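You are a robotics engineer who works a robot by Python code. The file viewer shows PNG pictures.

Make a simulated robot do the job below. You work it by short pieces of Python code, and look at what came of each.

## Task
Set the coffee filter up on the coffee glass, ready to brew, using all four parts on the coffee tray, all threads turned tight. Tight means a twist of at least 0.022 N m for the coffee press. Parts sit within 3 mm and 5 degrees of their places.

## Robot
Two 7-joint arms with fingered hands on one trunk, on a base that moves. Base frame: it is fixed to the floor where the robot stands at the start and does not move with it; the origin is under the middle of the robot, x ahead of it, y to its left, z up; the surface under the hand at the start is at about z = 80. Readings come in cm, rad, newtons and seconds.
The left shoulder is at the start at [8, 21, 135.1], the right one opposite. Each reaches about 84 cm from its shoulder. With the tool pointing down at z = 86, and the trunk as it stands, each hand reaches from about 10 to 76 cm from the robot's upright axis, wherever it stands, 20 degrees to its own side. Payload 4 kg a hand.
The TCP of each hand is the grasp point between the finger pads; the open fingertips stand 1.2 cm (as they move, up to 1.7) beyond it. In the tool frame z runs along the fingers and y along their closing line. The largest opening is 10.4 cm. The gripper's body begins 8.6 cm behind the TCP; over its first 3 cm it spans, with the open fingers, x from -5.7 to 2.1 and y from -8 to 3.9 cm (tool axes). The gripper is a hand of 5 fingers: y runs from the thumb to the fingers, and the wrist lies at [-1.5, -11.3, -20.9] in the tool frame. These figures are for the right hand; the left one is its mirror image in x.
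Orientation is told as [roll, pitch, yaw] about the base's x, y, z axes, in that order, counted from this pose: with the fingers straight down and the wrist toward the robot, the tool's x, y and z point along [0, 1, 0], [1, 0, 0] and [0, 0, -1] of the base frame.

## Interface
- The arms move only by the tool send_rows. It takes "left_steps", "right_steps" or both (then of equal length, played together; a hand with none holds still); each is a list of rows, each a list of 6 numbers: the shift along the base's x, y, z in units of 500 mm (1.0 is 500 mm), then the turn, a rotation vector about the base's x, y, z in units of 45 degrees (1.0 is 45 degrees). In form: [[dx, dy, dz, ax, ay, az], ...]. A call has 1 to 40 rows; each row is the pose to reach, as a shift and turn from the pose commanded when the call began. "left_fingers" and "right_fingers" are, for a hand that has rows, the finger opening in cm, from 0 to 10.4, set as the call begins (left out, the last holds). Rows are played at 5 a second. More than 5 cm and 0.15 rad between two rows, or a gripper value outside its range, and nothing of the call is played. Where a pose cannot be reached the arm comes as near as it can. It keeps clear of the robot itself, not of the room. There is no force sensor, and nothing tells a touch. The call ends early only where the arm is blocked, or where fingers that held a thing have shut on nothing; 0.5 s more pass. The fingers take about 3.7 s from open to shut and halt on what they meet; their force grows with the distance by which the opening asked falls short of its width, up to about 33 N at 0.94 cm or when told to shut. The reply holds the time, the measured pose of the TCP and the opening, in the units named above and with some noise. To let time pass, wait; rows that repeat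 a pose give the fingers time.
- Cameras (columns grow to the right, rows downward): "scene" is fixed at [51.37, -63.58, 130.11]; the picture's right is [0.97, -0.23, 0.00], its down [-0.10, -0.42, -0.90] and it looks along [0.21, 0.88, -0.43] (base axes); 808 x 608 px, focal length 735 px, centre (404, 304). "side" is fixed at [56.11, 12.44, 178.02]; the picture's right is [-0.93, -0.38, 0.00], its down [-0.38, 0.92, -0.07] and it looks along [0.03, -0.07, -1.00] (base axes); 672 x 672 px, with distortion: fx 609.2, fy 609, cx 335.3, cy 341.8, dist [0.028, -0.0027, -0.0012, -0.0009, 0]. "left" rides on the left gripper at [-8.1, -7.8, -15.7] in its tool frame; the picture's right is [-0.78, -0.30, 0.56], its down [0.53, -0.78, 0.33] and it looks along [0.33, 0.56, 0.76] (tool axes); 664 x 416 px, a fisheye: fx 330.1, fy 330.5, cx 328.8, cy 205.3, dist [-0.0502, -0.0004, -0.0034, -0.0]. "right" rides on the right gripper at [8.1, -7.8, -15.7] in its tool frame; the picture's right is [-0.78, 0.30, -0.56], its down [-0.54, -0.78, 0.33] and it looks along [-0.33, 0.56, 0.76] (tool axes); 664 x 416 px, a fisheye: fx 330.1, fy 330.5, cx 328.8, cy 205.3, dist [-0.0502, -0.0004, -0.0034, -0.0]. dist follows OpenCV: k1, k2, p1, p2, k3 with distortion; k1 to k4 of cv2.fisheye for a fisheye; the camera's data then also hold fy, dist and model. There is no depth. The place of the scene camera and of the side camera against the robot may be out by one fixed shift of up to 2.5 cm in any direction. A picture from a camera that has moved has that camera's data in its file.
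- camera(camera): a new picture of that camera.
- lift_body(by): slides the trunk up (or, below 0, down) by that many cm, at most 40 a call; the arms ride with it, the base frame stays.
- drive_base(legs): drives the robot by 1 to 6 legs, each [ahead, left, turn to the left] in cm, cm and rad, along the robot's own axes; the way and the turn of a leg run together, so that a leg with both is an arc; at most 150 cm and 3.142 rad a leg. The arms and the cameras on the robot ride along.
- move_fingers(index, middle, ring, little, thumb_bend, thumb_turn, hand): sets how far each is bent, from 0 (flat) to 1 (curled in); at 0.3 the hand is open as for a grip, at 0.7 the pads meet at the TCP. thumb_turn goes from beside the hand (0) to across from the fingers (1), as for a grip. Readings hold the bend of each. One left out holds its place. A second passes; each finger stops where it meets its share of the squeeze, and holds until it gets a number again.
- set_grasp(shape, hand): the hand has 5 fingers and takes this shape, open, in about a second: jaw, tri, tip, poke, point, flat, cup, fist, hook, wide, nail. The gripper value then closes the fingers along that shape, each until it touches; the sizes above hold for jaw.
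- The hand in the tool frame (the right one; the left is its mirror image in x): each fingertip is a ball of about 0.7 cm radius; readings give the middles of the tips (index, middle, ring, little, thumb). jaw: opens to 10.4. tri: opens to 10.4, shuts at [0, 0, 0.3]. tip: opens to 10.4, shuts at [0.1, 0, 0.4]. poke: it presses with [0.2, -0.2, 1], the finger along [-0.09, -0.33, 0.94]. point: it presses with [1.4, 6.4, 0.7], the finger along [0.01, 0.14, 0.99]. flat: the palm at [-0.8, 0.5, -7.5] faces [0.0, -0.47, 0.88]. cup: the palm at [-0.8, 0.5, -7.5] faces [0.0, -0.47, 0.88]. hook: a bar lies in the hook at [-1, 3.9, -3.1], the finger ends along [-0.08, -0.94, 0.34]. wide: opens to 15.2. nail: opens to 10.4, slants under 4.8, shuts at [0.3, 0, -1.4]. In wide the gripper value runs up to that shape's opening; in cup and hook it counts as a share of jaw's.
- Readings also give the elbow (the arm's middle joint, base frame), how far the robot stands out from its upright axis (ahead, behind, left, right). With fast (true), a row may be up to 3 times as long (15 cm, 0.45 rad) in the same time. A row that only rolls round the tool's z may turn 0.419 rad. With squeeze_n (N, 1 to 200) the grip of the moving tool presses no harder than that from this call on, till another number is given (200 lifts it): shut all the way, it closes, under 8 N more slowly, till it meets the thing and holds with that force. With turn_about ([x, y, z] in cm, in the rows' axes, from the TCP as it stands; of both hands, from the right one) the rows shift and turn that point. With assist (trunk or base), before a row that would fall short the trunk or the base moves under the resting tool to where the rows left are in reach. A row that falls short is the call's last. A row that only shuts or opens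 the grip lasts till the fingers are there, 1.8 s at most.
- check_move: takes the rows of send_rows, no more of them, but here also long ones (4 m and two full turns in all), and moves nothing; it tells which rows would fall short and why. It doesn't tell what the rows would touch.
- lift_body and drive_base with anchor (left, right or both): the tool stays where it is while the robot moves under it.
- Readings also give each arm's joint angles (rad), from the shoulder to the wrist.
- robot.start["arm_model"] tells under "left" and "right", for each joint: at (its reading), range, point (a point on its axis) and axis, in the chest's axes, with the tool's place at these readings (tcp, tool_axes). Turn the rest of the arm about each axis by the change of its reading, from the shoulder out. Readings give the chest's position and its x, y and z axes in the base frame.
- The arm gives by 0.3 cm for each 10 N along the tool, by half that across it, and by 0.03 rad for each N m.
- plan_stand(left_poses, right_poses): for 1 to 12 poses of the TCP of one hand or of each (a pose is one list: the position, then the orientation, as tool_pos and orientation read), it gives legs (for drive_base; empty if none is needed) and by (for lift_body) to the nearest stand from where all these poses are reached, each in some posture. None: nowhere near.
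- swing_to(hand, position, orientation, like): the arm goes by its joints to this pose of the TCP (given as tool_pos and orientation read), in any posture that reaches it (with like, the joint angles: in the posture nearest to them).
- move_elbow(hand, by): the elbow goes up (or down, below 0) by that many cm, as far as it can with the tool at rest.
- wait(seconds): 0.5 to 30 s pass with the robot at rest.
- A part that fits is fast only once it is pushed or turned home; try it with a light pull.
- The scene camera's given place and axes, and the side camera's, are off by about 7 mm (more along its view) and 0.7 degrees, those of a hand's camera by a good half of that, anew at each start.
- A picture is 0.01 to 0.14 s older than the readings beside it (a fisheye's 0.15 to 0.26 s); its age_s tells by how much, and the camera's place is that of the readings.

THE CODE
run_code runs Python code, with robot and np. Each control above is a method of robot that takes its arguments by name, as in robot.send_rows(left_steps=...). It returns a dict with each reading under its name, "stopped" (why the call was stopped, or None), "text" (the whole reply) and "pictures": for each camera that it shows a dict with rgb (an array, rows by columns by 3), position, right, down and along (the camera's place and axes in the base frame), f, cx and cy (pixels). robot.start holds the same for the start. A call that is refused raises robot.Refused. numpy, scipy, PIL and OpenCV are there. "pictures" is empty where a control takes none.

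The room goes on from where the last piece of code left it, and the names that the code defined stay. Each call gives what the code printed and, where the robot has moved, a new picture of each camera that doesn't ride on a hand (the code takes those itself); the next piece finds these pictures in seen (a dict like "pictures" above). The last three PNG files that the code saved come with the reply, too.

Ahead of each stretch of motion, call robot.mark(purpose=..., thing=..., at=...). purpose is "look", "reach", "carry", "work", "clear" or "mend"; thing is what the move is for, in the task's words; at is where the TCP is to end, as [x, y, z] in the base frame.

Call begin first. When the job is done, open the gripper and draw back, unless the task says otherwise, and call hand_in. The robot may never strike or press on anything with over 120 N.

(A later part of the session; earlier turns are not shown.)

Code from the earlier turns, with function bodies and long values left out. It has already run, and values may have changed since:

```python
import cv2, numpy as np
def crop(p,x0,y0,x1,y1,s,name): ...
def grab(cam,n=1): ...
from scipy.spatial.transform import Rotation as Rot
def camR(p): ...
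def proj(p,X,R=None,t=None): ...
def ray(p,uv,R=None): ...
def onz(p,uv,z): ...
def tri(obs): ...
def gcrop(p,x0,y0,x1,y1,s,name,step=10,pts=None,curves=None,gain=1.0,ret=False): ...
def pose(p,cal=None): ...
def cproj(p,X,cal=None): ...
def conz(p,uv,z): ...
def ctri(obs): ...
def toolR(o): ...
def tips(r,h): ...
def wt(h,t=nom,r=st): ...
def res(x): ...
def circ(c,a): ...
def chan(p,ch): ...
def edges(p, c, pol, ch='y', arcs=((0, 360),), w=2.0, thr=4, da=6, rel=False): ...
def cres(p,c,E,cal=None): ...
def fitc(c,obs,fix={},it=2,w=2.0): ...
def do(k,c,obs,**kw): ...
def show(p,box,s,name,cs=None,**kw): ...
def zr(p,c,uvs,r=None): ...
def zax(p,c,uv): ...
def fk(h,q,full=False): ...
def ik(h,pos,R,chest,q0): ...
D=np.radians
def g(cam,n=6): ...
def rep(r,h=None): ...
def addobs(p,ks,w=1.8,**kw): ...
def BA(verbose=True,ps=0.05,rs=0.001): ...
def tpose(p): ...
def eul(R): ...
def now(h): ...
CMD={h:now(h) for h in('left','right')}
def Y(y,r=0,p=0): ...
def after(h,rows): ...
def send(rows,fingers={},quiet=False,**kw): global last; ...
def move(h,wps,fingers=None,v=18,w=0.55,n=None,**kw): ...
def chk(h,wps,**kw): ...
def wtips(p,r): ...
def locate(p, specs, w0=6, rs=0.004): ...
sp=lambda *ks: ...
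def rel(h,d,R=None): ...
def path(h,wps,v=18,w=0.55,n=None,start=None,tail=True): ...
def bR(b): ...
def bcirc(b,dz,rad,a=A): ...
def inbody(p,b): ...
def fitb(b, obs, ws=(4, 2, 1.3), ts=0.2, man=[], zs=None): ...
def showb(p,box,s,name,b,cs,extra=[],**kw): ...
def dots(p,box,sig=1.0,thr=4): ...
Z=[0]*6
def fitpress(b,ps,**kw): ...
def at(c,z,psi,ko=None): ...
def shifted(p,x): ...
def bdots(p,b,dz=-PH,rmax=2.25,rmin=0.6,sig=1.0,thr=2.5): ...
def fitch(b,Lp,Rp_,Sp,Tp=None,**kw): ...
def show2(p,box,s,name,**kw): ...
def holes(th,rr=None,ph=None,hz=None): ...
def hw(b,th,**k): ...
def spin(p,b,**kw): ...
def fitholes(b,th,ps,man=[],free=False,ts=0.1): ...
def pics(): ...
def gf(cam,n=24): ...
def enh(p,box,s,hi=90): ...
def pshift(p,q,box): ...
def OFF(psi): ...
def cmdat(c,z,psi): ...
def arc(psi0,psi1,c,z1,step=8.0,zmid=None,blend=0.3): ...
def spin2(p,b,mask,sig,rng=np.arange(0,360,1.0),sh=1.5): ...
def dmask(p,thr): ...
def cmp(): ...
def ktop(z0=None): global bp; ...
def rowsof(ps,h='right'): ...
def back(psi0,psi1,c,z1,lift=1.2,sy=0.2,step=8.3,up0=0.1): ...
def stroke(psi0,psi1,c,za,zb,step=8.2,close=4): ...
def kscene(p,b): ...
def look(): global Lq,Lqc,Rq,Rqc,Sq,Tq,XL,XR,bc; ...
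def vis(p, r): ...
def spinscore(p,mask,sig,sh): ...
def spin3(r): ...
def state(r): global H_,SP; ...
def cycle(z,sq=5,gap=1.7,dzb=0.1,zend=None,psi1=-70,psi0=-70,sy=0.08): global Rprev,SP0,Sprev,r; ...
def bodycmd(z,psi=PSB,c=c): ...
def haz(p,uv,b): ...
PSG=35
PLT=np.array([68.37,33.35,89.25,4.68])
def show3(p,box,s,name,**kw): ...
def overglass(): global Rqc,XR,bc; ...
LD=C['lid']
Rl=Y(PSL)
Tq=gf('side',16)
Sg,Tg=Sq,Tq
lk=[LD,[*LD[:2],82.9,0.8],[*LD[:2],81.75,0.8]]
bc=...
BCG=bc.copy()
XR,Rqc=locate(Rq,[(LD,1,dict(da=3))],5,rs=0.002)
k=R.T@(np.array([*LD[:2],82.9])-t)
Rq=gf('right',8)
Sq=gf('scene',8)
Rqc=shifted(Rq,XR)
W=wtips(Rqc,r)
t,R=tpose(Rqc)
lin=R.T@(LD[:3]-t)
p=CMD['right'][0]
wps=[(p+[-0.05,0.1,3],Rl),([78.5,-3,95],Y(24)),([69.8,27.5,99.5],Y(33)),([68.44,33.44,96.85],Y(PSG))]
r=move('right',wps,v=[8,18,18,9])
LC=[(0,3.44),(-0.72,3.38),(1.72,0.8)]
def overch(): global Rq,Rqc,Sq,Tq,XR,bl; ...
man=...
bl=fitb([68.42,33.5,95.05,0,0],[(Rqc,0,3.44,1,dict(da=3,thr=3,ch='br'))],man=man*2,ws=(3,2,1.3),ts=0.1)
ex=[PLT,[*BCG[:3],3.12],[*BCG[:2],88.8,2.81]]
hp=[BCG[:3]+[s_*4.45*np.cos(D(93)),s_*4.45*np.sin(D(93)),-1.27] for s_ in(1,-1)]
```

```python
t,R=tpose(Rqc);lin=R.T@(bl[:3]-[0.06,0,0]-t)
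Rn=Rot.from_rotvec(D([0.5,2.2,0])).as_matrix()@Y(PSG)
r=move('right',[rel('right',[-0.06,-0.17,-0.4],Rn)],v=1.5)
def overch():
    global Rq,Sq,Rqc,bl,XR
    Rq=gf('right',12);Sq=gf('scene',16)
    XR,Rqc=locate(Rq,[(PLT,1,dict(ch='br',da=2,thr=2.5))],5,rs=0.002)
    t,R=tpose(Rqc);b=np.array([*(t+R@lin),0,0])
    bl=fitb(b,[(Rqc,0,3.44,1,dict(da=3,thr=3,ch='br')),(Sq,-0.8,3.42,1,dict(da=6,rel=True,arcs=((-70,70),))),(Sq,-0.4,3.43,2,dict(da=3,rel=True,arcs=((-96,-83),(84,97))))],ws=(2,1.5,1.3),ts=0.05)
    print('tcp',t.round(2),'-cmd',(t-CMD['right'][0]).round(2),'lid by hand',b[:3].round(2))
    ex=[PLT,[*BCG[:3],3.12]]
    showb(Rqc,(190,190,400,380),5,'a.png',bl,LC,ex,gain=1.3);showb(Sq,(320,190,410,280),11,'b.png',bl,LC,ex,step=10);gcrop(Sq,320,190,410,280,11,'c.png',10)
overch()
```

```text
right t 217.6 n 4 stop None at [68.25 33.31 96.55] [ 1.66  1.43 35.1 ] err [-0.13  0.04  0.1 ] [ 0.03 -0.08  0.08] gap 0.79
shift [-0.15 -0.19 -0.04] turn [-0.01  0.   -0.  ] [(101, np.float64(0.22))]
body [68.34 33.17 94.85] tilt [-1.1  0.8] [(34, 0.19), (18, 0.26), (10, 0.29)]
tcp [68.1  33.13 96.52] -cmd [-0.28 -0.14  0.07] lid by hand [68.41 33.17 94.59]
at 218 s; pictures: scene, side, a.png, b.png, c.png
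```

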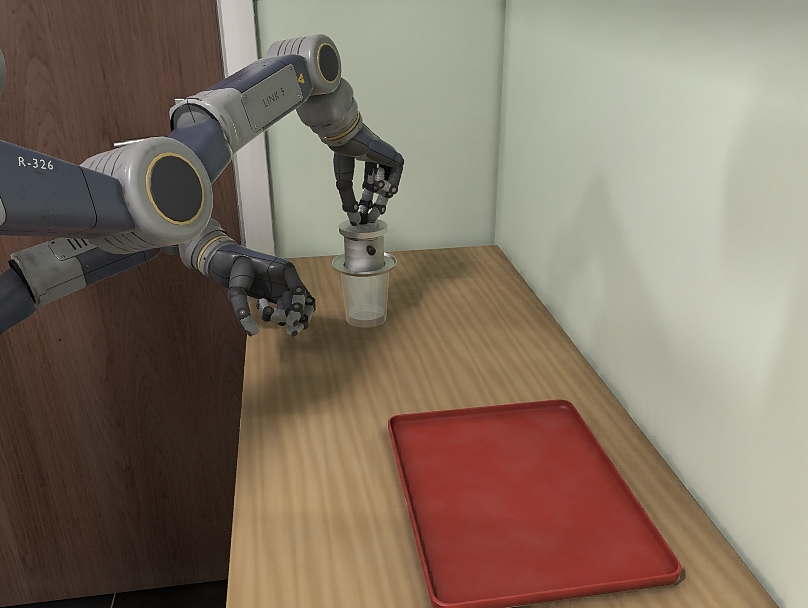

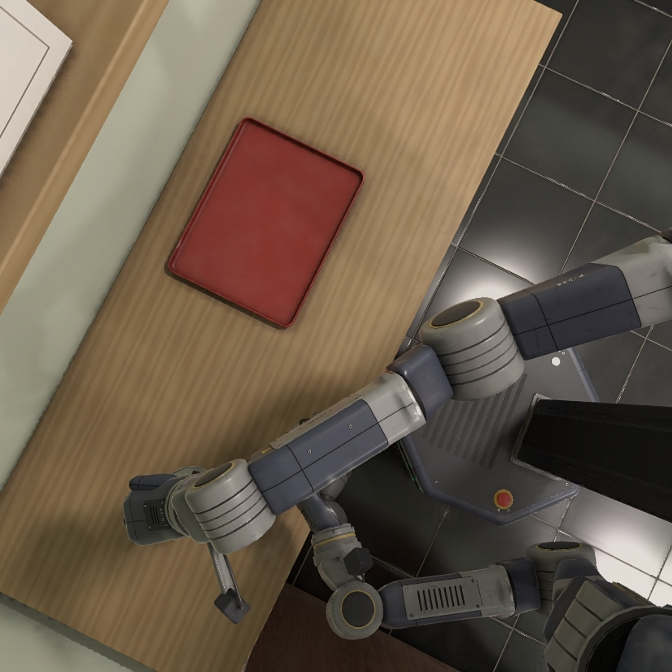

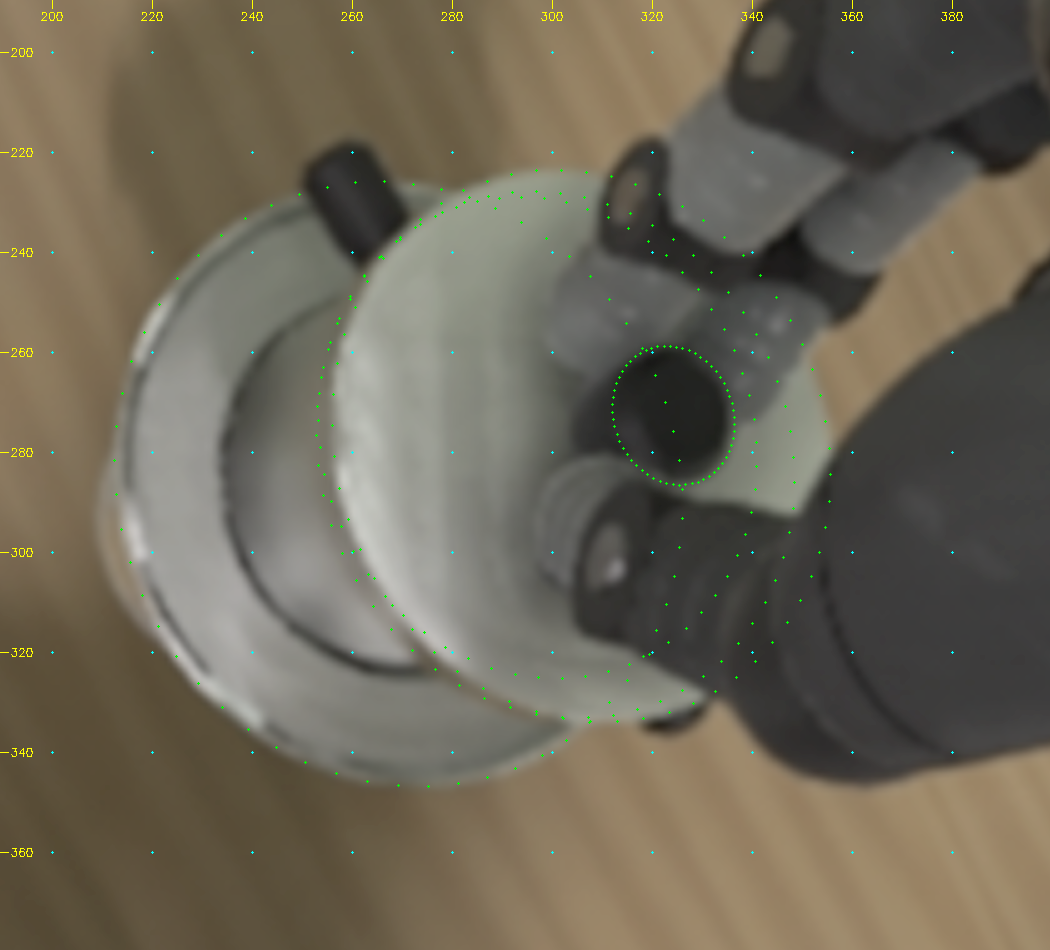

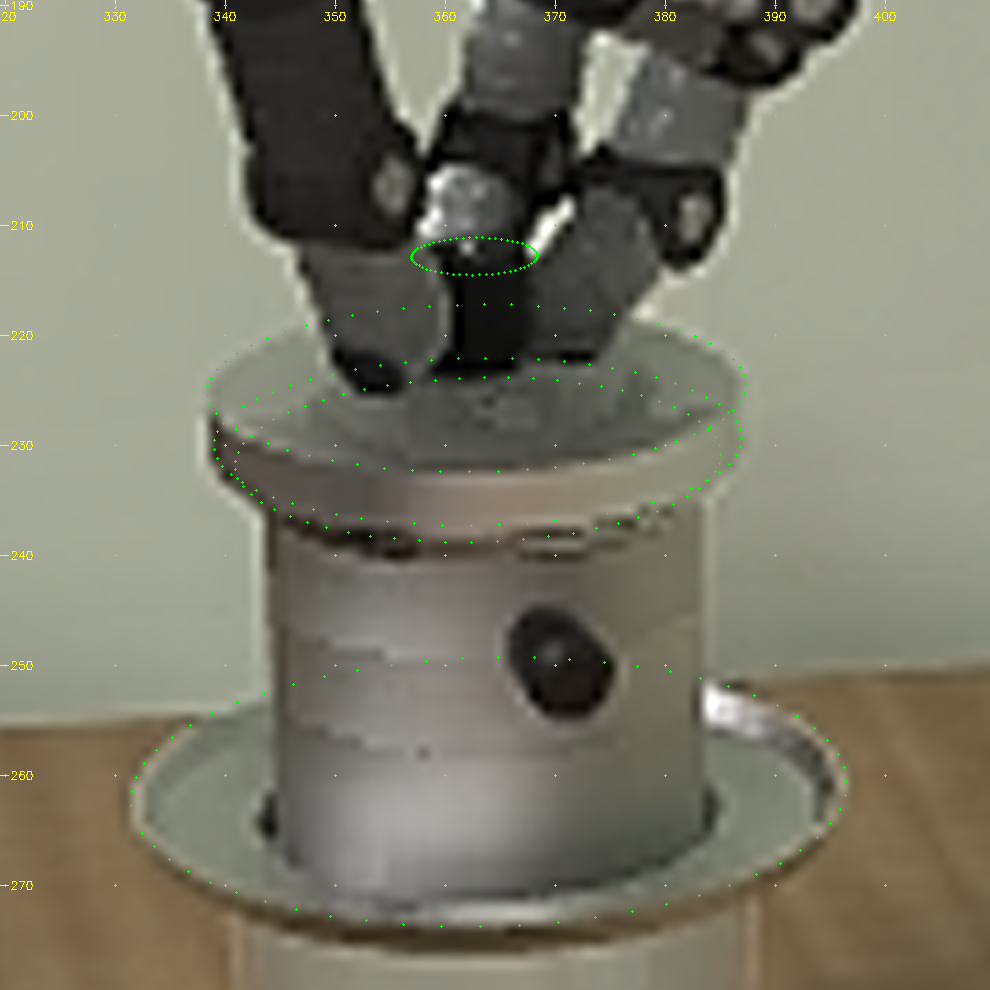

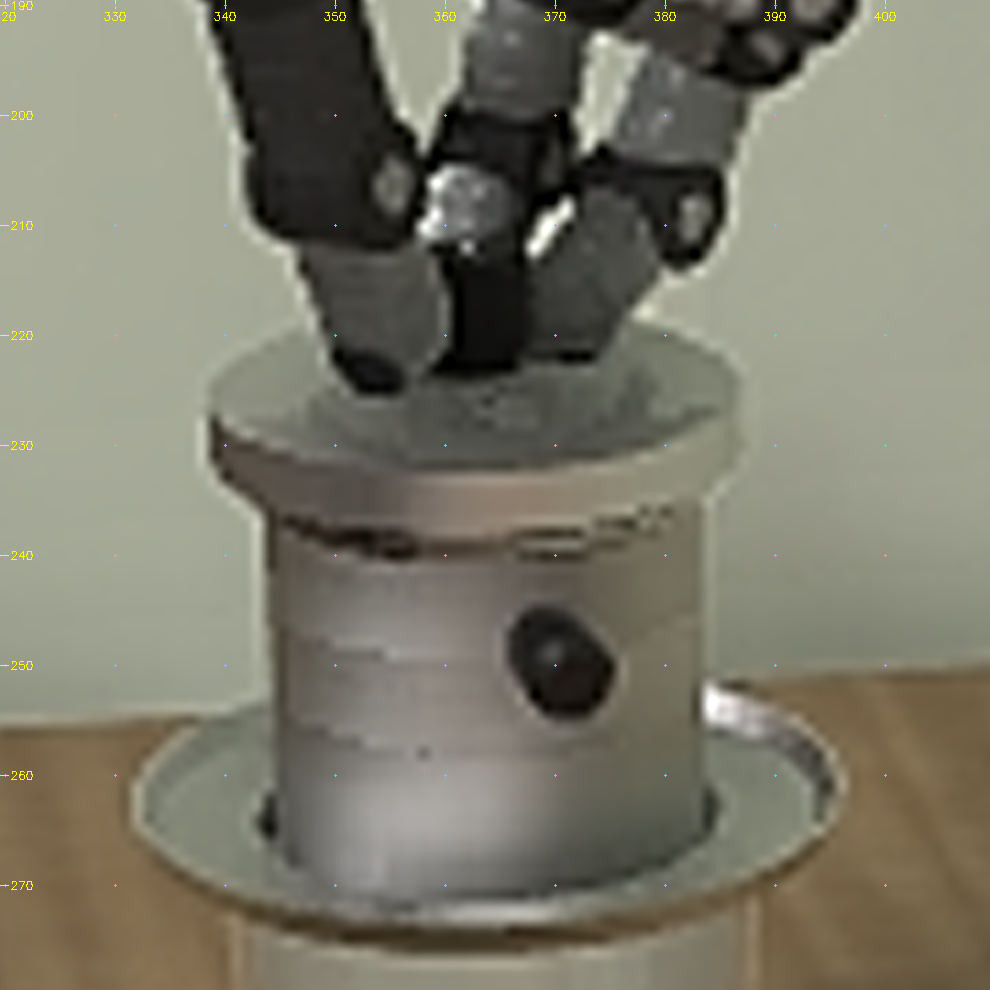

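```python
t,R=tpose(Rqc);lin=R.T@(bl[:3]-t)
r=move('right',[rel('right',[0.06,0.17,-0.08]),rel('right',[0.07,0.19,-0.9])],v=[0.6,1.5])
overch()
```

```text
right t 219.4 n 7 stop None at [68.34 33.47 95.93] [ 1.64  1.2  35.14] err [-0.11  0.01  0.38] [ 0.15 -0.28  0.12] gap 0.88
shift [-0.13 -0.12 -0.08] turn [-0.01  0.   -0.  ] [(105, np.float64(0.2))]
body [68.46 33.38 94.19] tilt [ 0.7 -0.6] [(22, 0.2), (12, 0.14), (10, 0.01)]
tcp [68.21 33.35 95.85] -cmd [-0.24 -0.11  0.3 ] lid by hand [68.45 33.39 94.18]
at 219 s; pictures: scene, side, a.png, b.png, c.png
```

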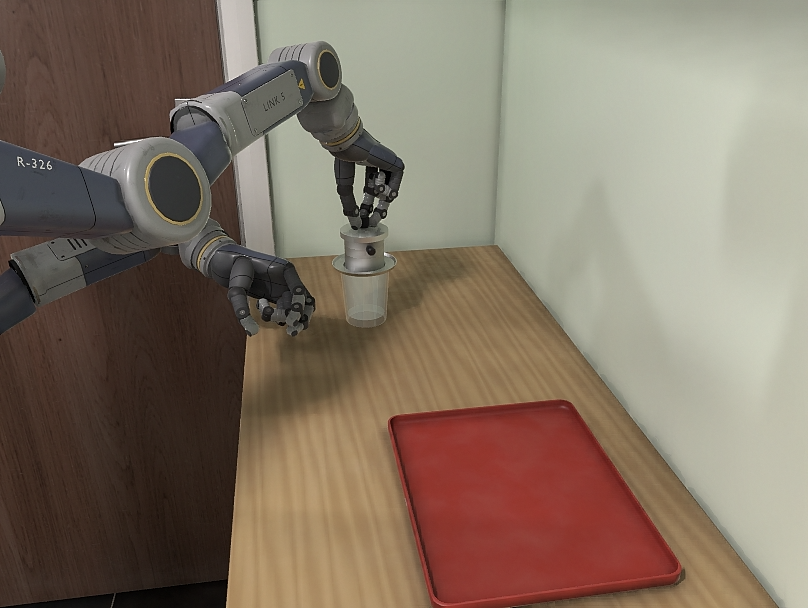

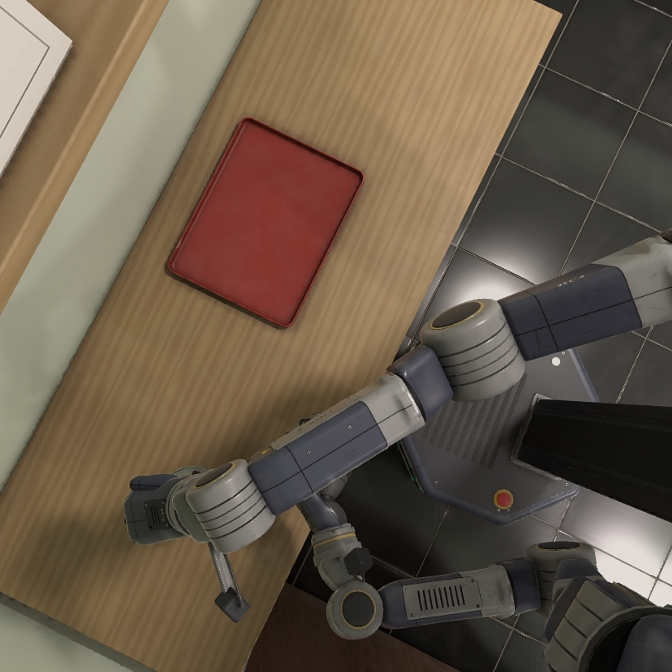

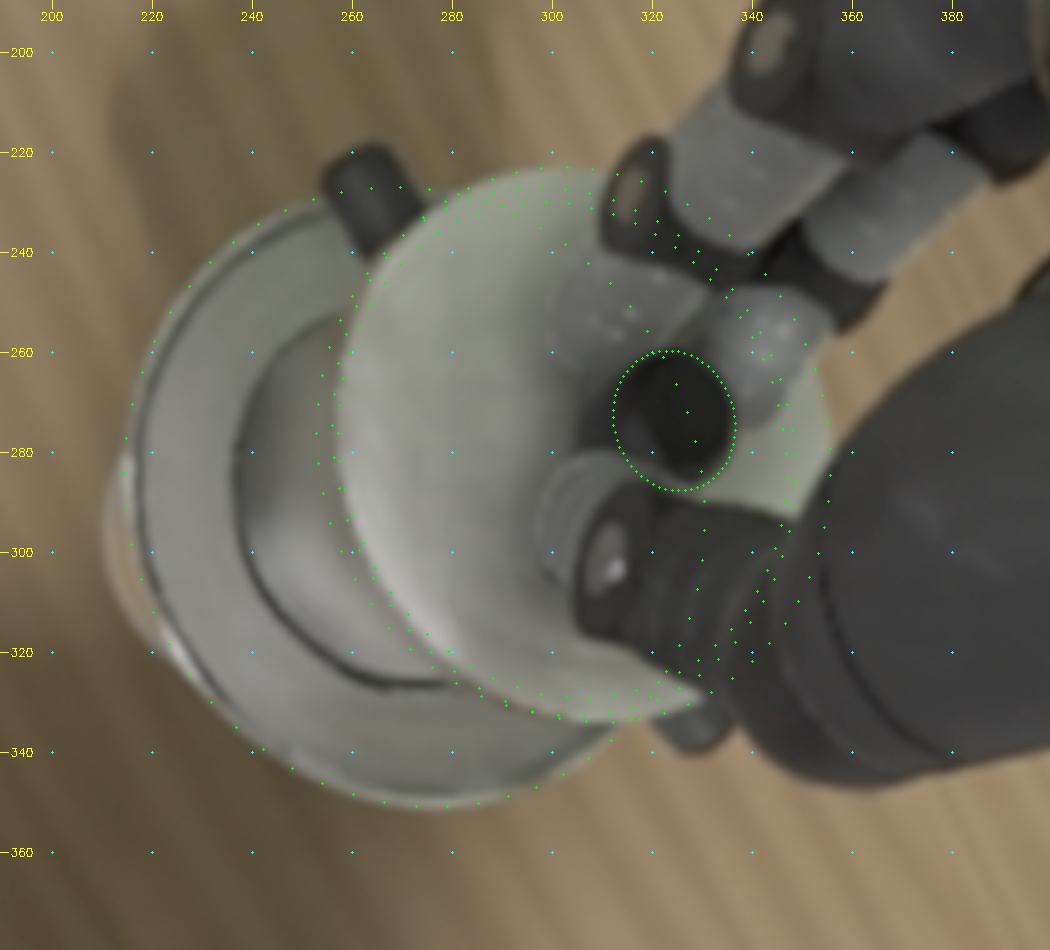

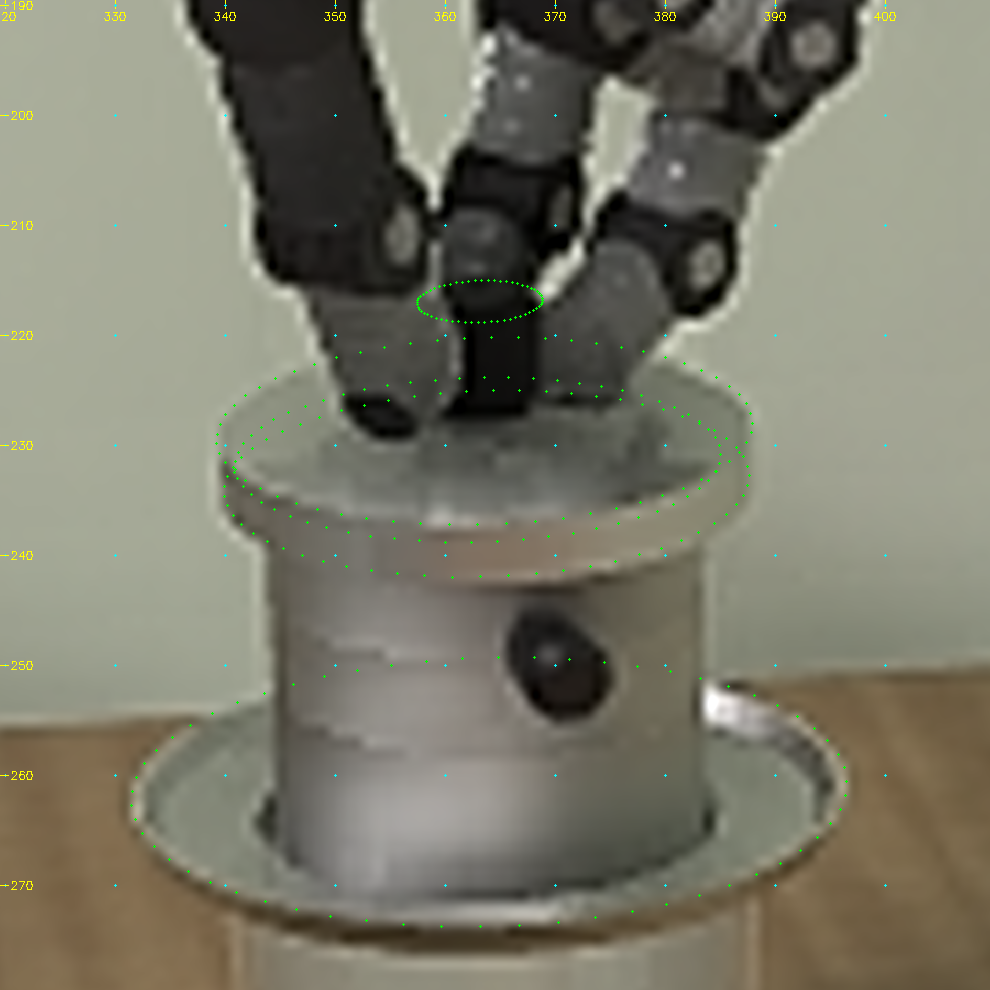

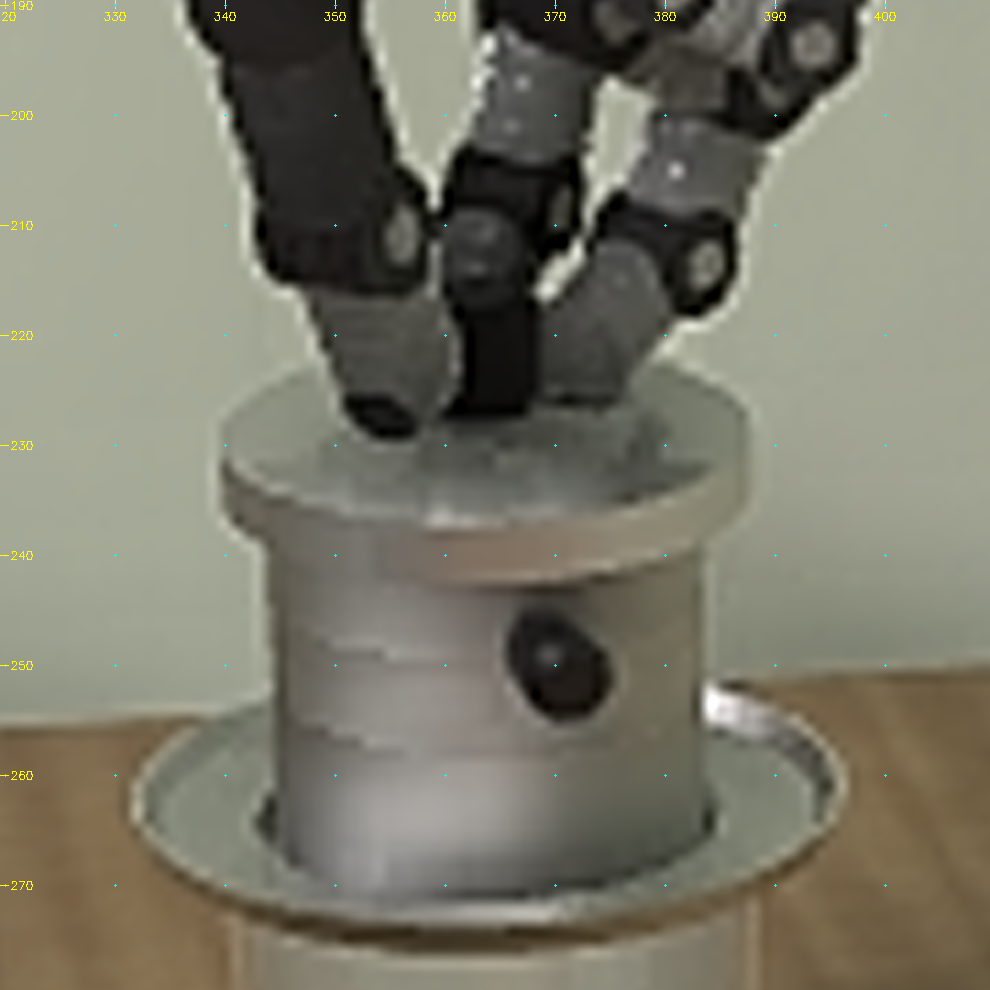

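```python
print(CMD['right'])
Rq=gf('right',8);Sq=gf('scene',12);Tq=gf('side',12)
from PIL import Image
Image.fromarray(np.clip(Rq['rgb'],0,255).astype(np.uint8)).resize((1328,832),Image.LANCZOS).save('a.png')
Image.fromarray(np.clip(Sq['rgb'],0,255).astype(np.uint8)).crop((300,160,430,290)).resize((1040,1040),Image.LANCZOS).save('b.png')
Image.fromarray(np.clip(Tq['rgb'],0,255).astype(np.uint8)).save('c.png')
```

```text
(array([68.45, 33.46, 95.55]), array([[-0.57301644,  0.81864435, -0.03838732],
       [ 0.81902477,  0.57369182,  0.00872439],
       [ 0.02916467, -0.02644095, -0.99922485]]))
at 219 s; pictures: a.png, b.png, c.png
```

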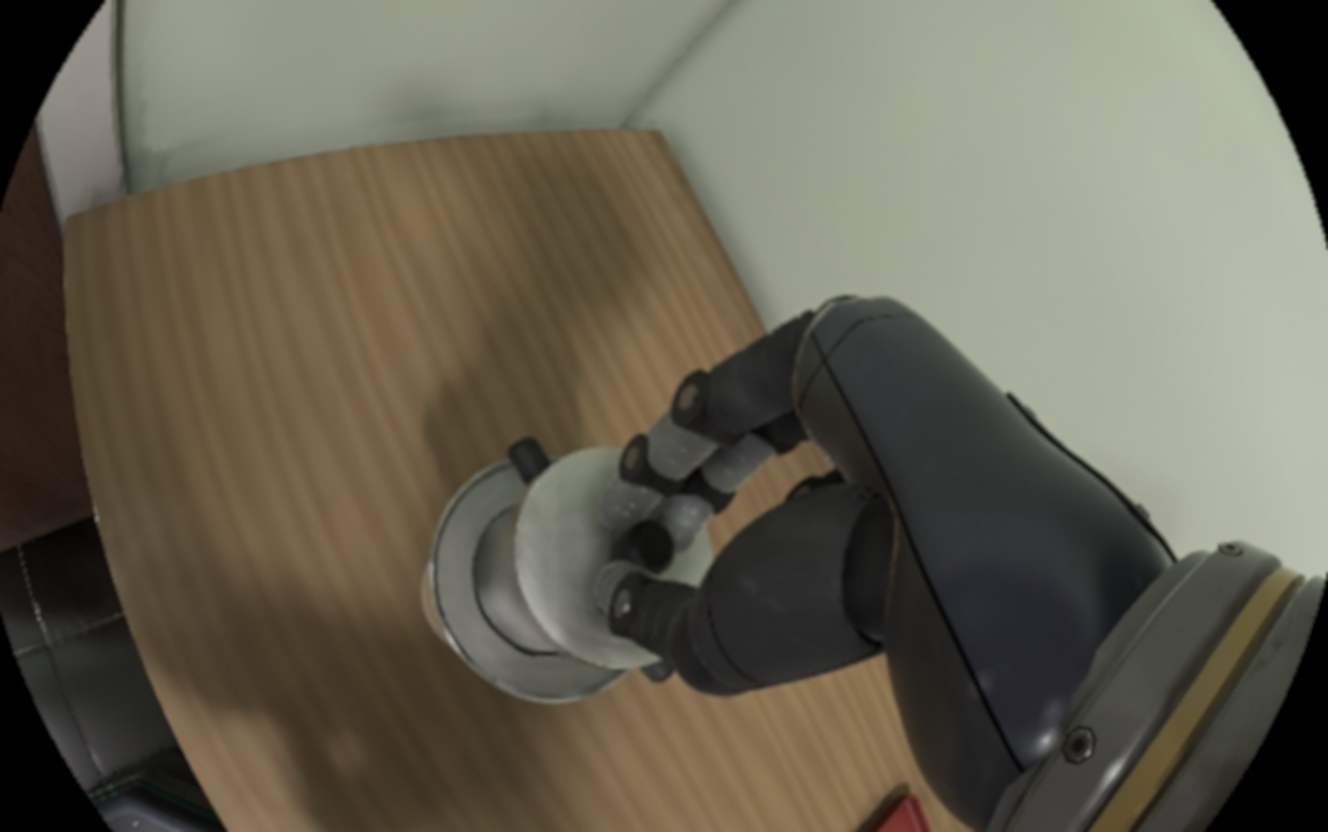

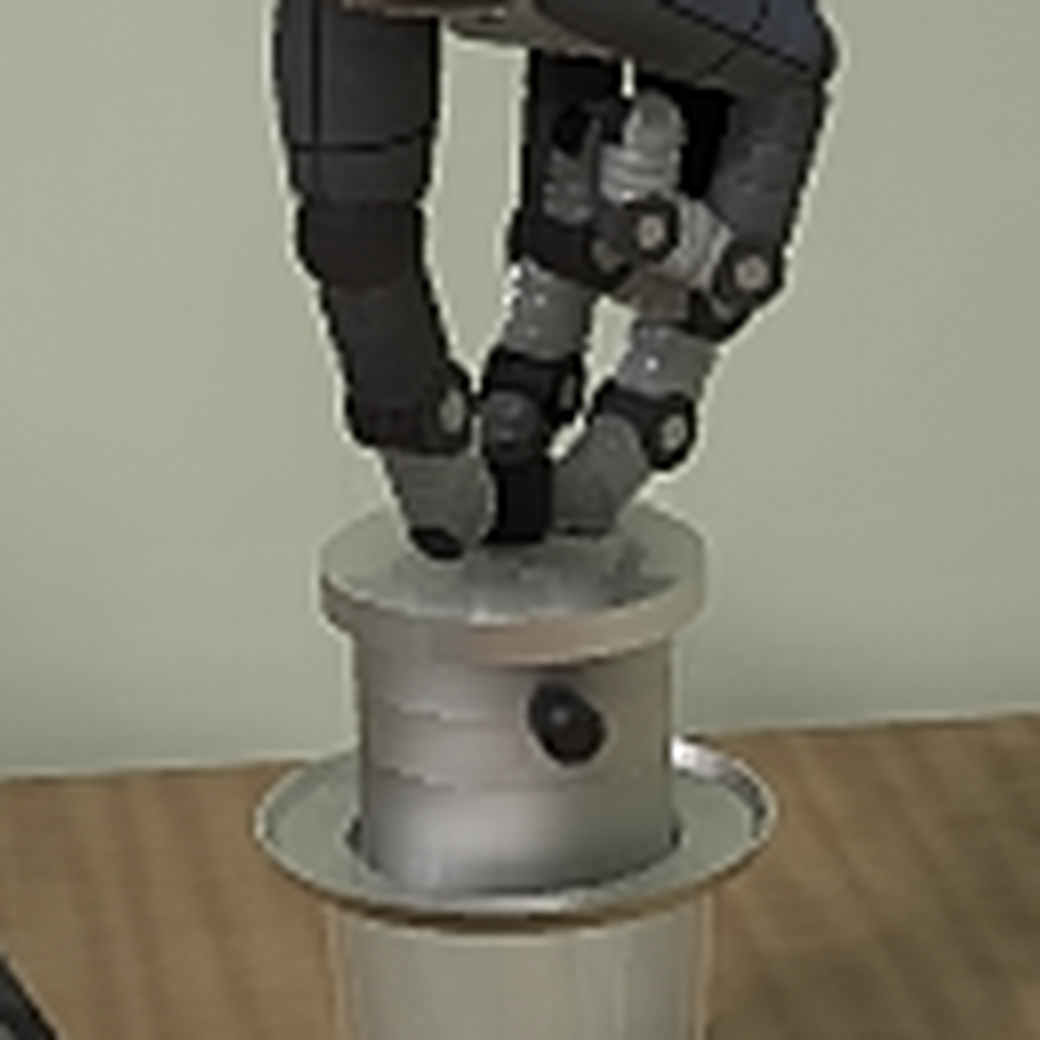

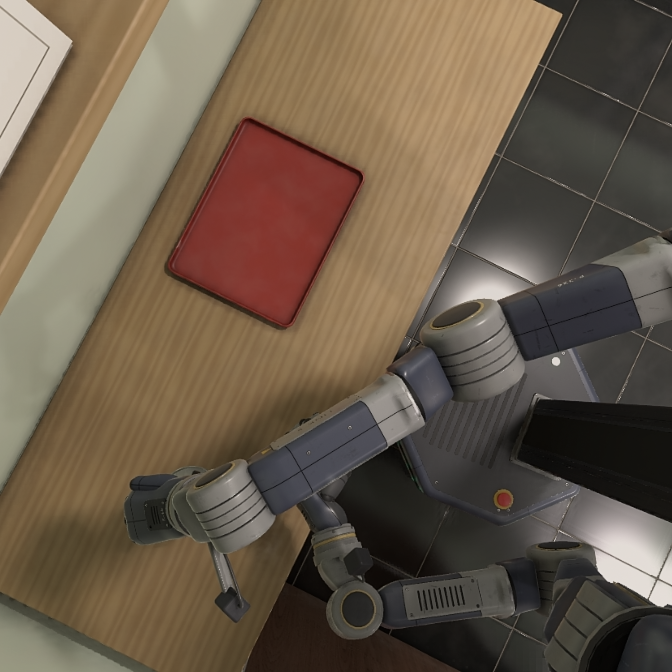

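```python
print(now('right')[0], last['right_finger_gap'])
robot.mark(purpose='clear',thing='filter lid',at=[68.45,33.46,95.85])
rows=rowsof([rel('right',[0,0,z]) for z in (0.12,0.22,0.27,0.3)]) if False else [[0,0,z/50,0,0,0] for z in (0.12,0.22,0.27,0.3)]
r=send({'right':rows},{'right':3.4})
rep(r,'right')
Rq=gf('right',8);Sq=gf('scene',12)
Image.fromarray(np.clip(Rq['rgb']*1.3,0,255).astype(np.uint8)).crop((190,190,400,380)).resize((1050,950),Image.LANCZOS).save('a.png')
Image.fromarray(np.clip(Sq['rgb'],0,255).astype(np.uint8)).crop((300,160,430,290)).resize((1040,1040),Image.LANCZOS).save('b.png')
```

```text
[68.3431068  33.46520647 95.92549407] 0.88
right t 220.6 n 4 stop None at [68.35 33.36 95.86] [ 1.5   1.35 35.15] err [-0.1  -0.1   0.01] [-0.05 -0.23  0.13] gap 3.65
t 220.6 stopped None
right [68.4, 33.33, 95.86] [0.026, 0.025, 0.611] gap 3.65 q [-0.789, 1.333, -0.312, 0.421, 0.14, -1.133, 0.333] elbow [43.18, 1.88, 110.2]
  tips [[0.96, 2.91, 0.39], [-0.88, 2.5, 0.29], [-2.46, -0.58, -5.86], [-3.66, -0.8, -6.63], [0.04, -2.5, 0.32]] [0.53, 0.57, 0.97, 0.99, 0.57, 1.0]
at 221 s; pictures: scene, side, a.png, b.png
```

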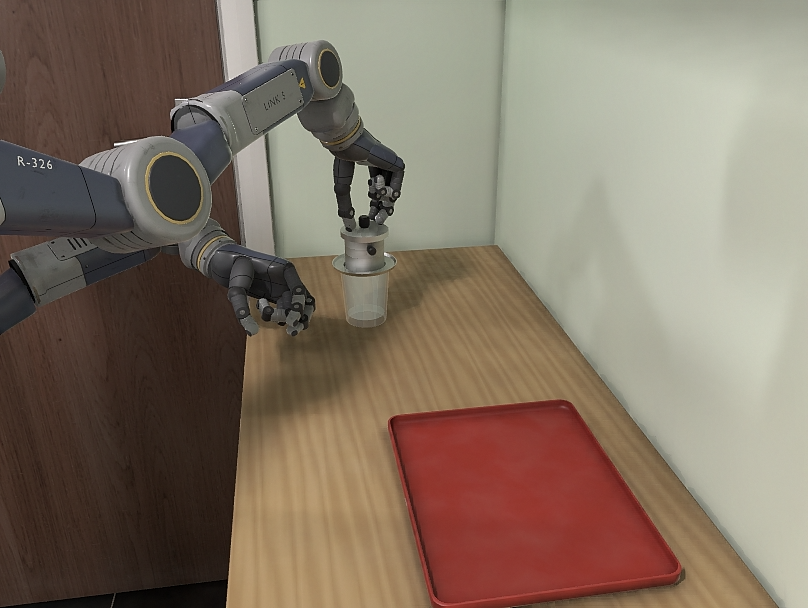

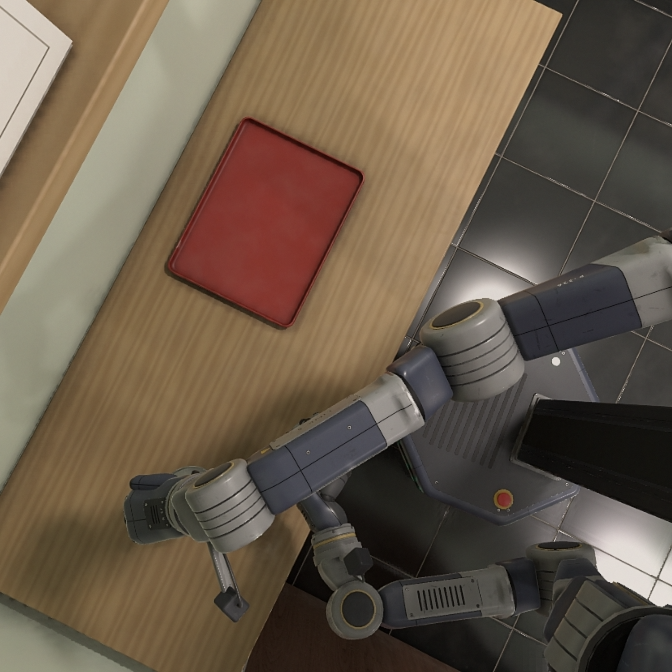

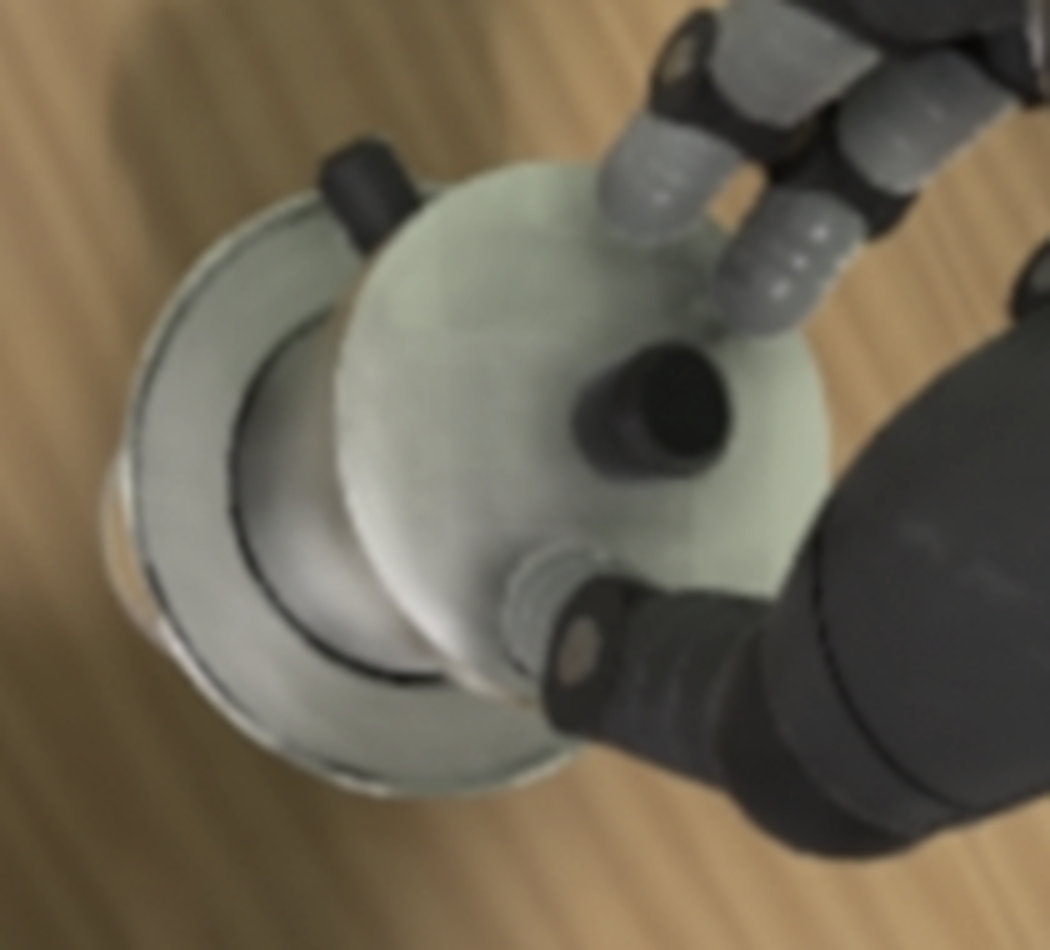

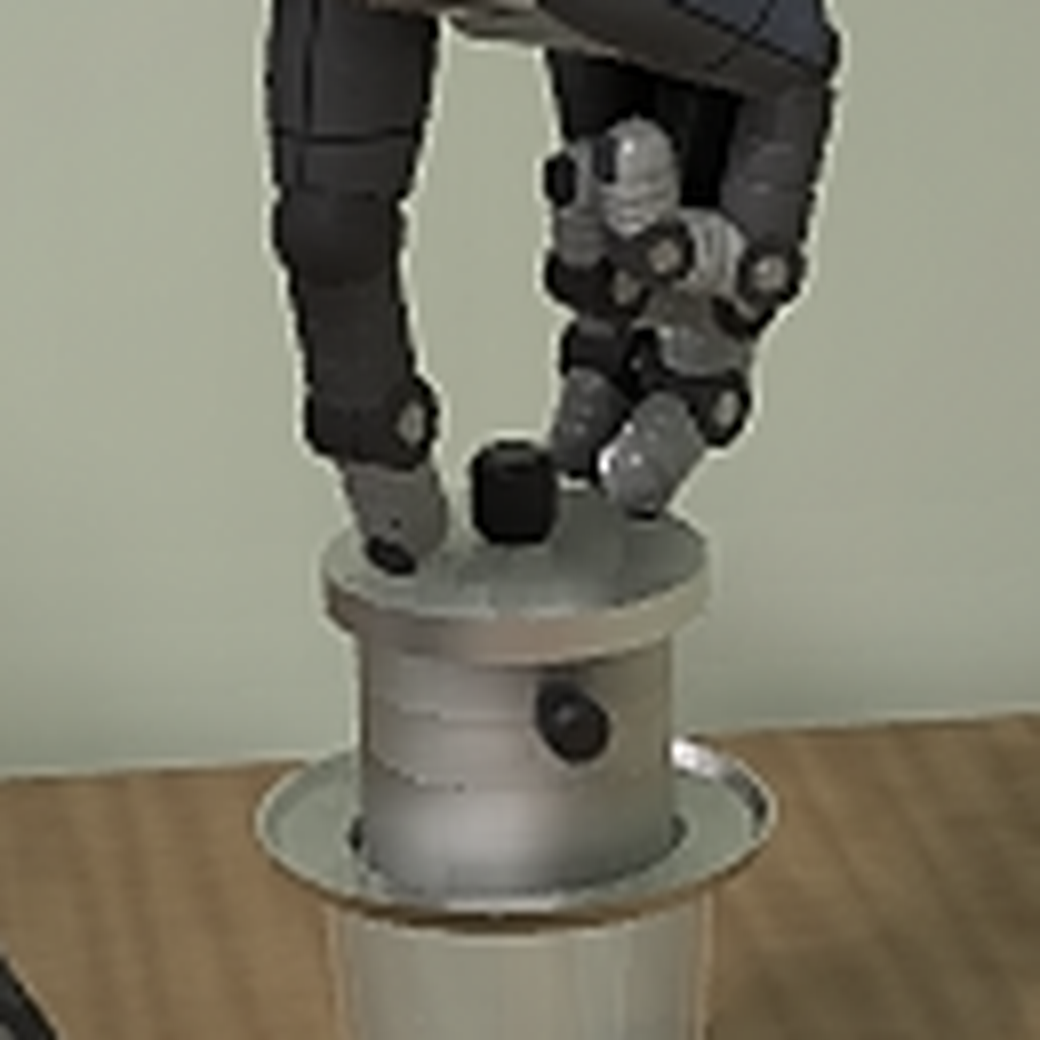

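```python
overch()
print(bl, PLT, BCG)
print(LC)
```

```text
shift [-0.16 -0.11 -0.01] turn [-0.01  0.   -0.  ] [(100, np.float64(0.22))]
body [68.48 33.34 94.24] tilt [ 1.2 -0.2] [(33, 0.28), (11, 0.11), (10, 0.16)]
tcp [68.2  33.25 95.87] -cmd [-0.25 -0.21  0.02] lid by hand [68.44 33.29 94.2 ]
[68.48294206 33.34288037 94.23747056  0.02076486 -0.00332635] [68.37 33.35 89.25  4.68] [68.36115091 33.41898958 93.78592993 -0.00285175  0.00547515]
[(0, 3.44), (-0.72, 3.38), (1.72, 0.8)]
at 221 s; pictures: a.png, b.png, c.png
```

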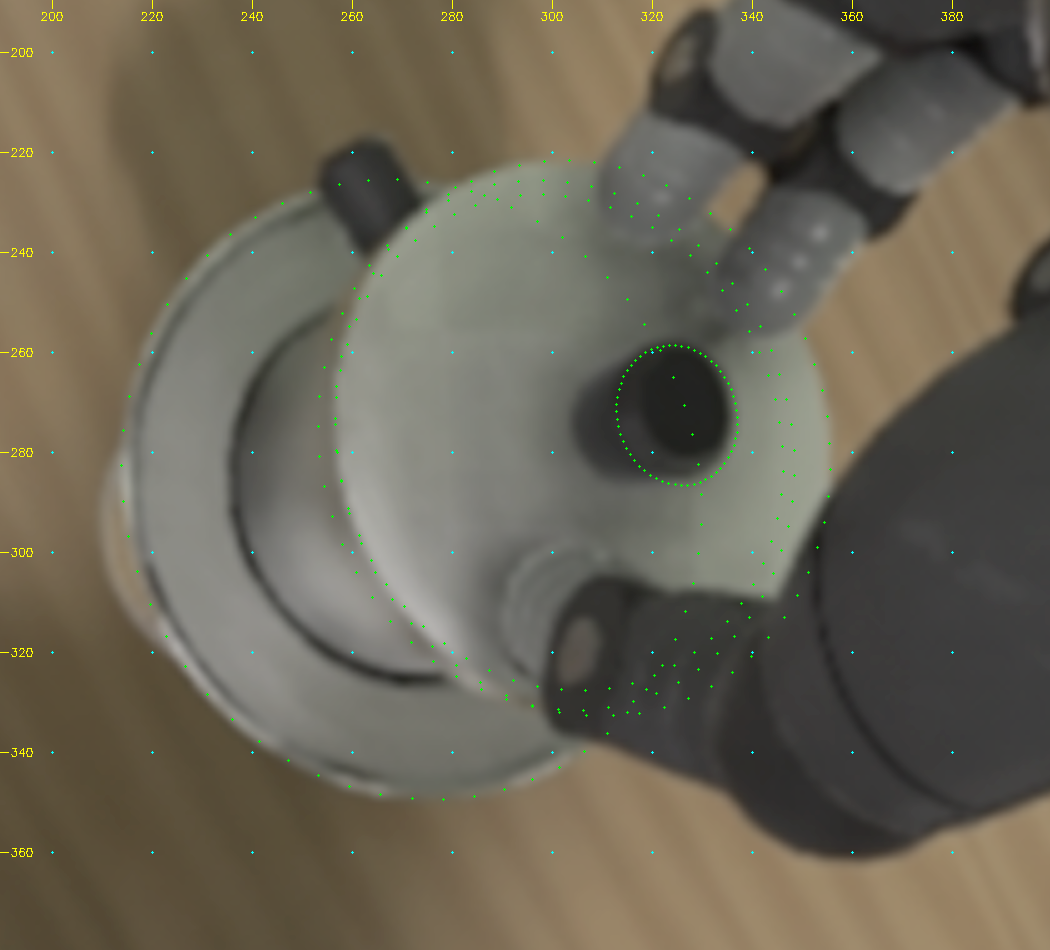

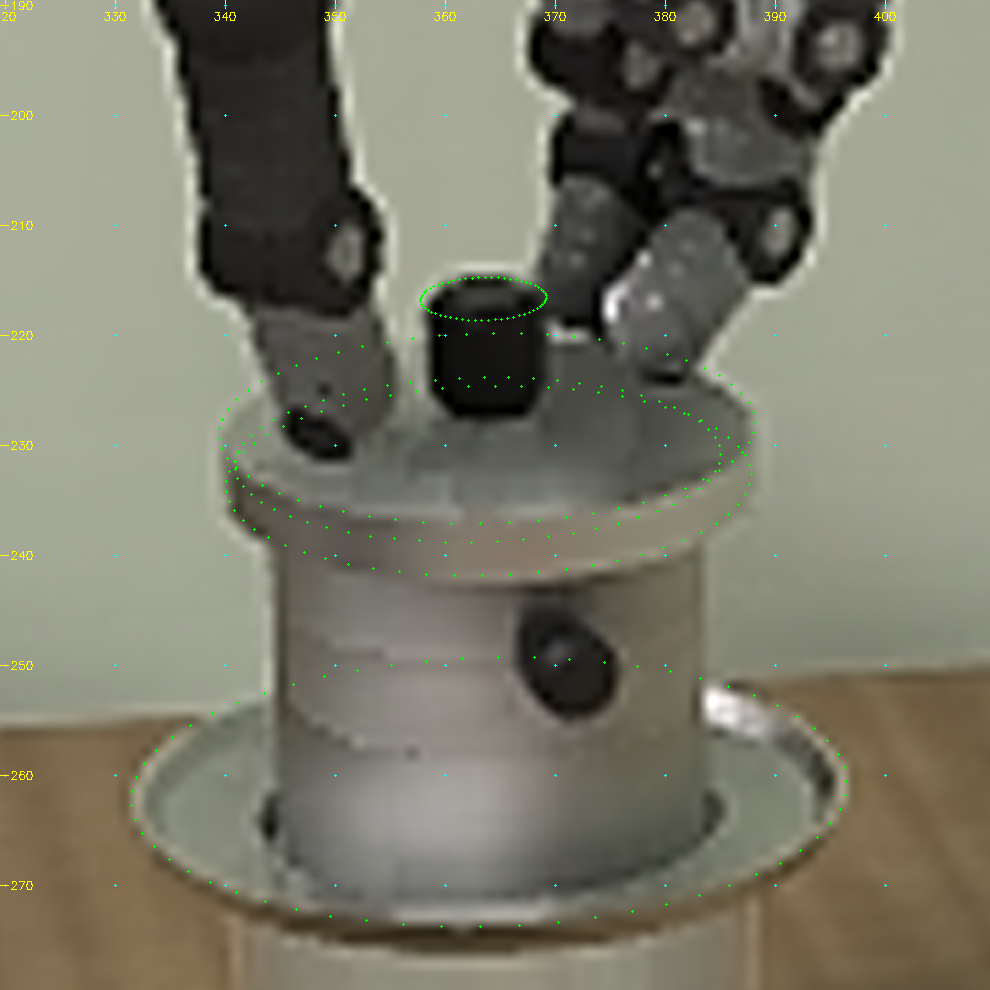

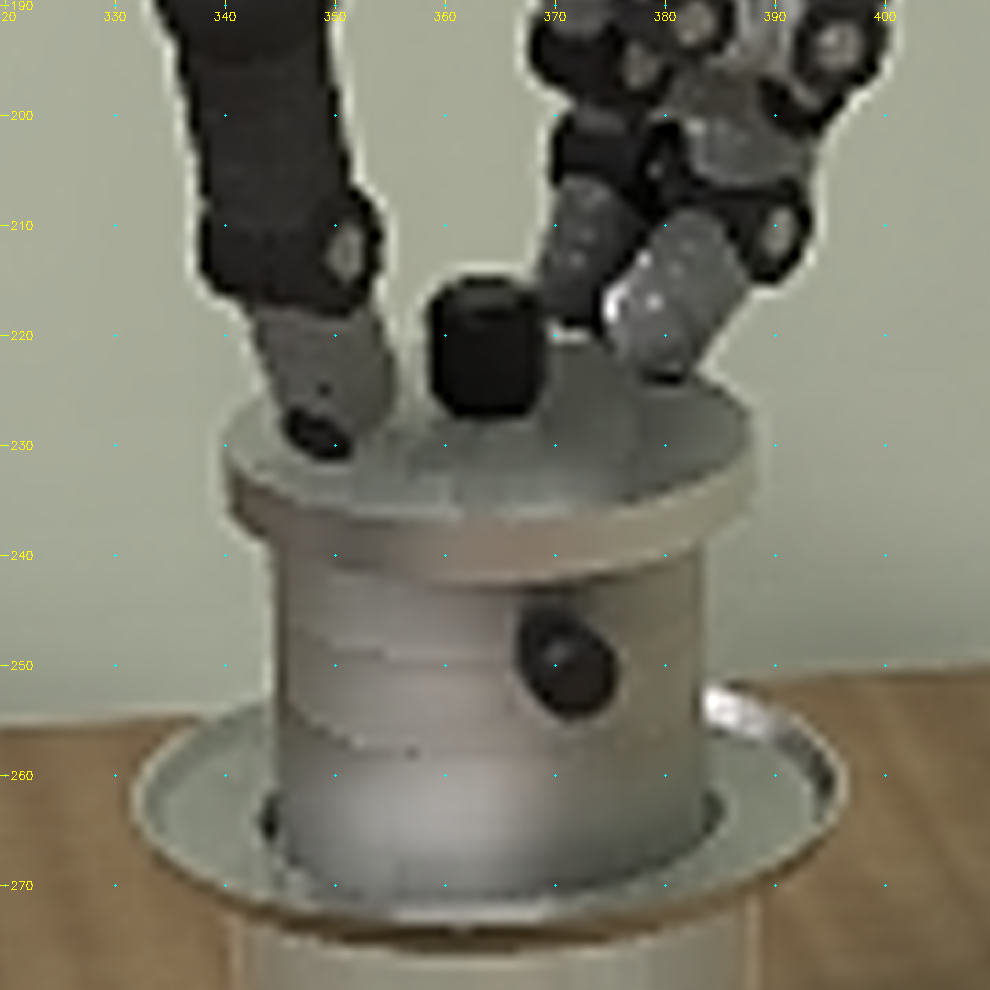

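```python
wps=[rel('right',[0,0,3.0]),(np.array([68.0,30.5,102.5]),Y(33)),(np.array([66.0,12.0,104.5]),Y(22)),(np.array([60.0,-8.0,104.0]),Y(10))]
print(chk('right',wps))
rows=path('right',wps,18,0.55,None)
print((np.array(rows)[:,:3]*50+CMD['right'][0]).round(1))
Lq=g('left');print('left cam',np.round(Lq['position'],1),now('left')[0])
```

```text
16 every row is in reach
right fingertips at the last pose, as now bent (base frame): [[62.5, -6.7, 103.5], [62.5, -8.5, 103.5], [59.7, -10.6, 109.8], [59.8, -11.8, 110.5], [57.4, -8.5, 103.6]]
None
[[ 68.4  33.5  97.3]
 [ 68.4  33.  100.2]
 [ 68.   30.3 102.5]
 [ 67.6  27.4 103.2]
 [ 67.3  24.  103.8]
 [ 67.   20.3 104.2]
 [ 66.6  16.5 104.4]
 [ 66.1  12.8 104.5]
 [ 65.5   9.4 104.5]
 [ 64.7   6.  104.5]
 [ 63.8   2.6 104.4]
 [ 62.7  -0.8 104.4]
 [ 61.5  -4.1 104.2]
 [ 60.5  -6.8 104.1]
 [ 60.   -8.  104. ]
 [ 60.   -8.  104. ]]
left cam [ 46.2  28.  103. ] [53.94400705 17.0419769  89.04278087]
at 221 s; pictures: scene, side
```

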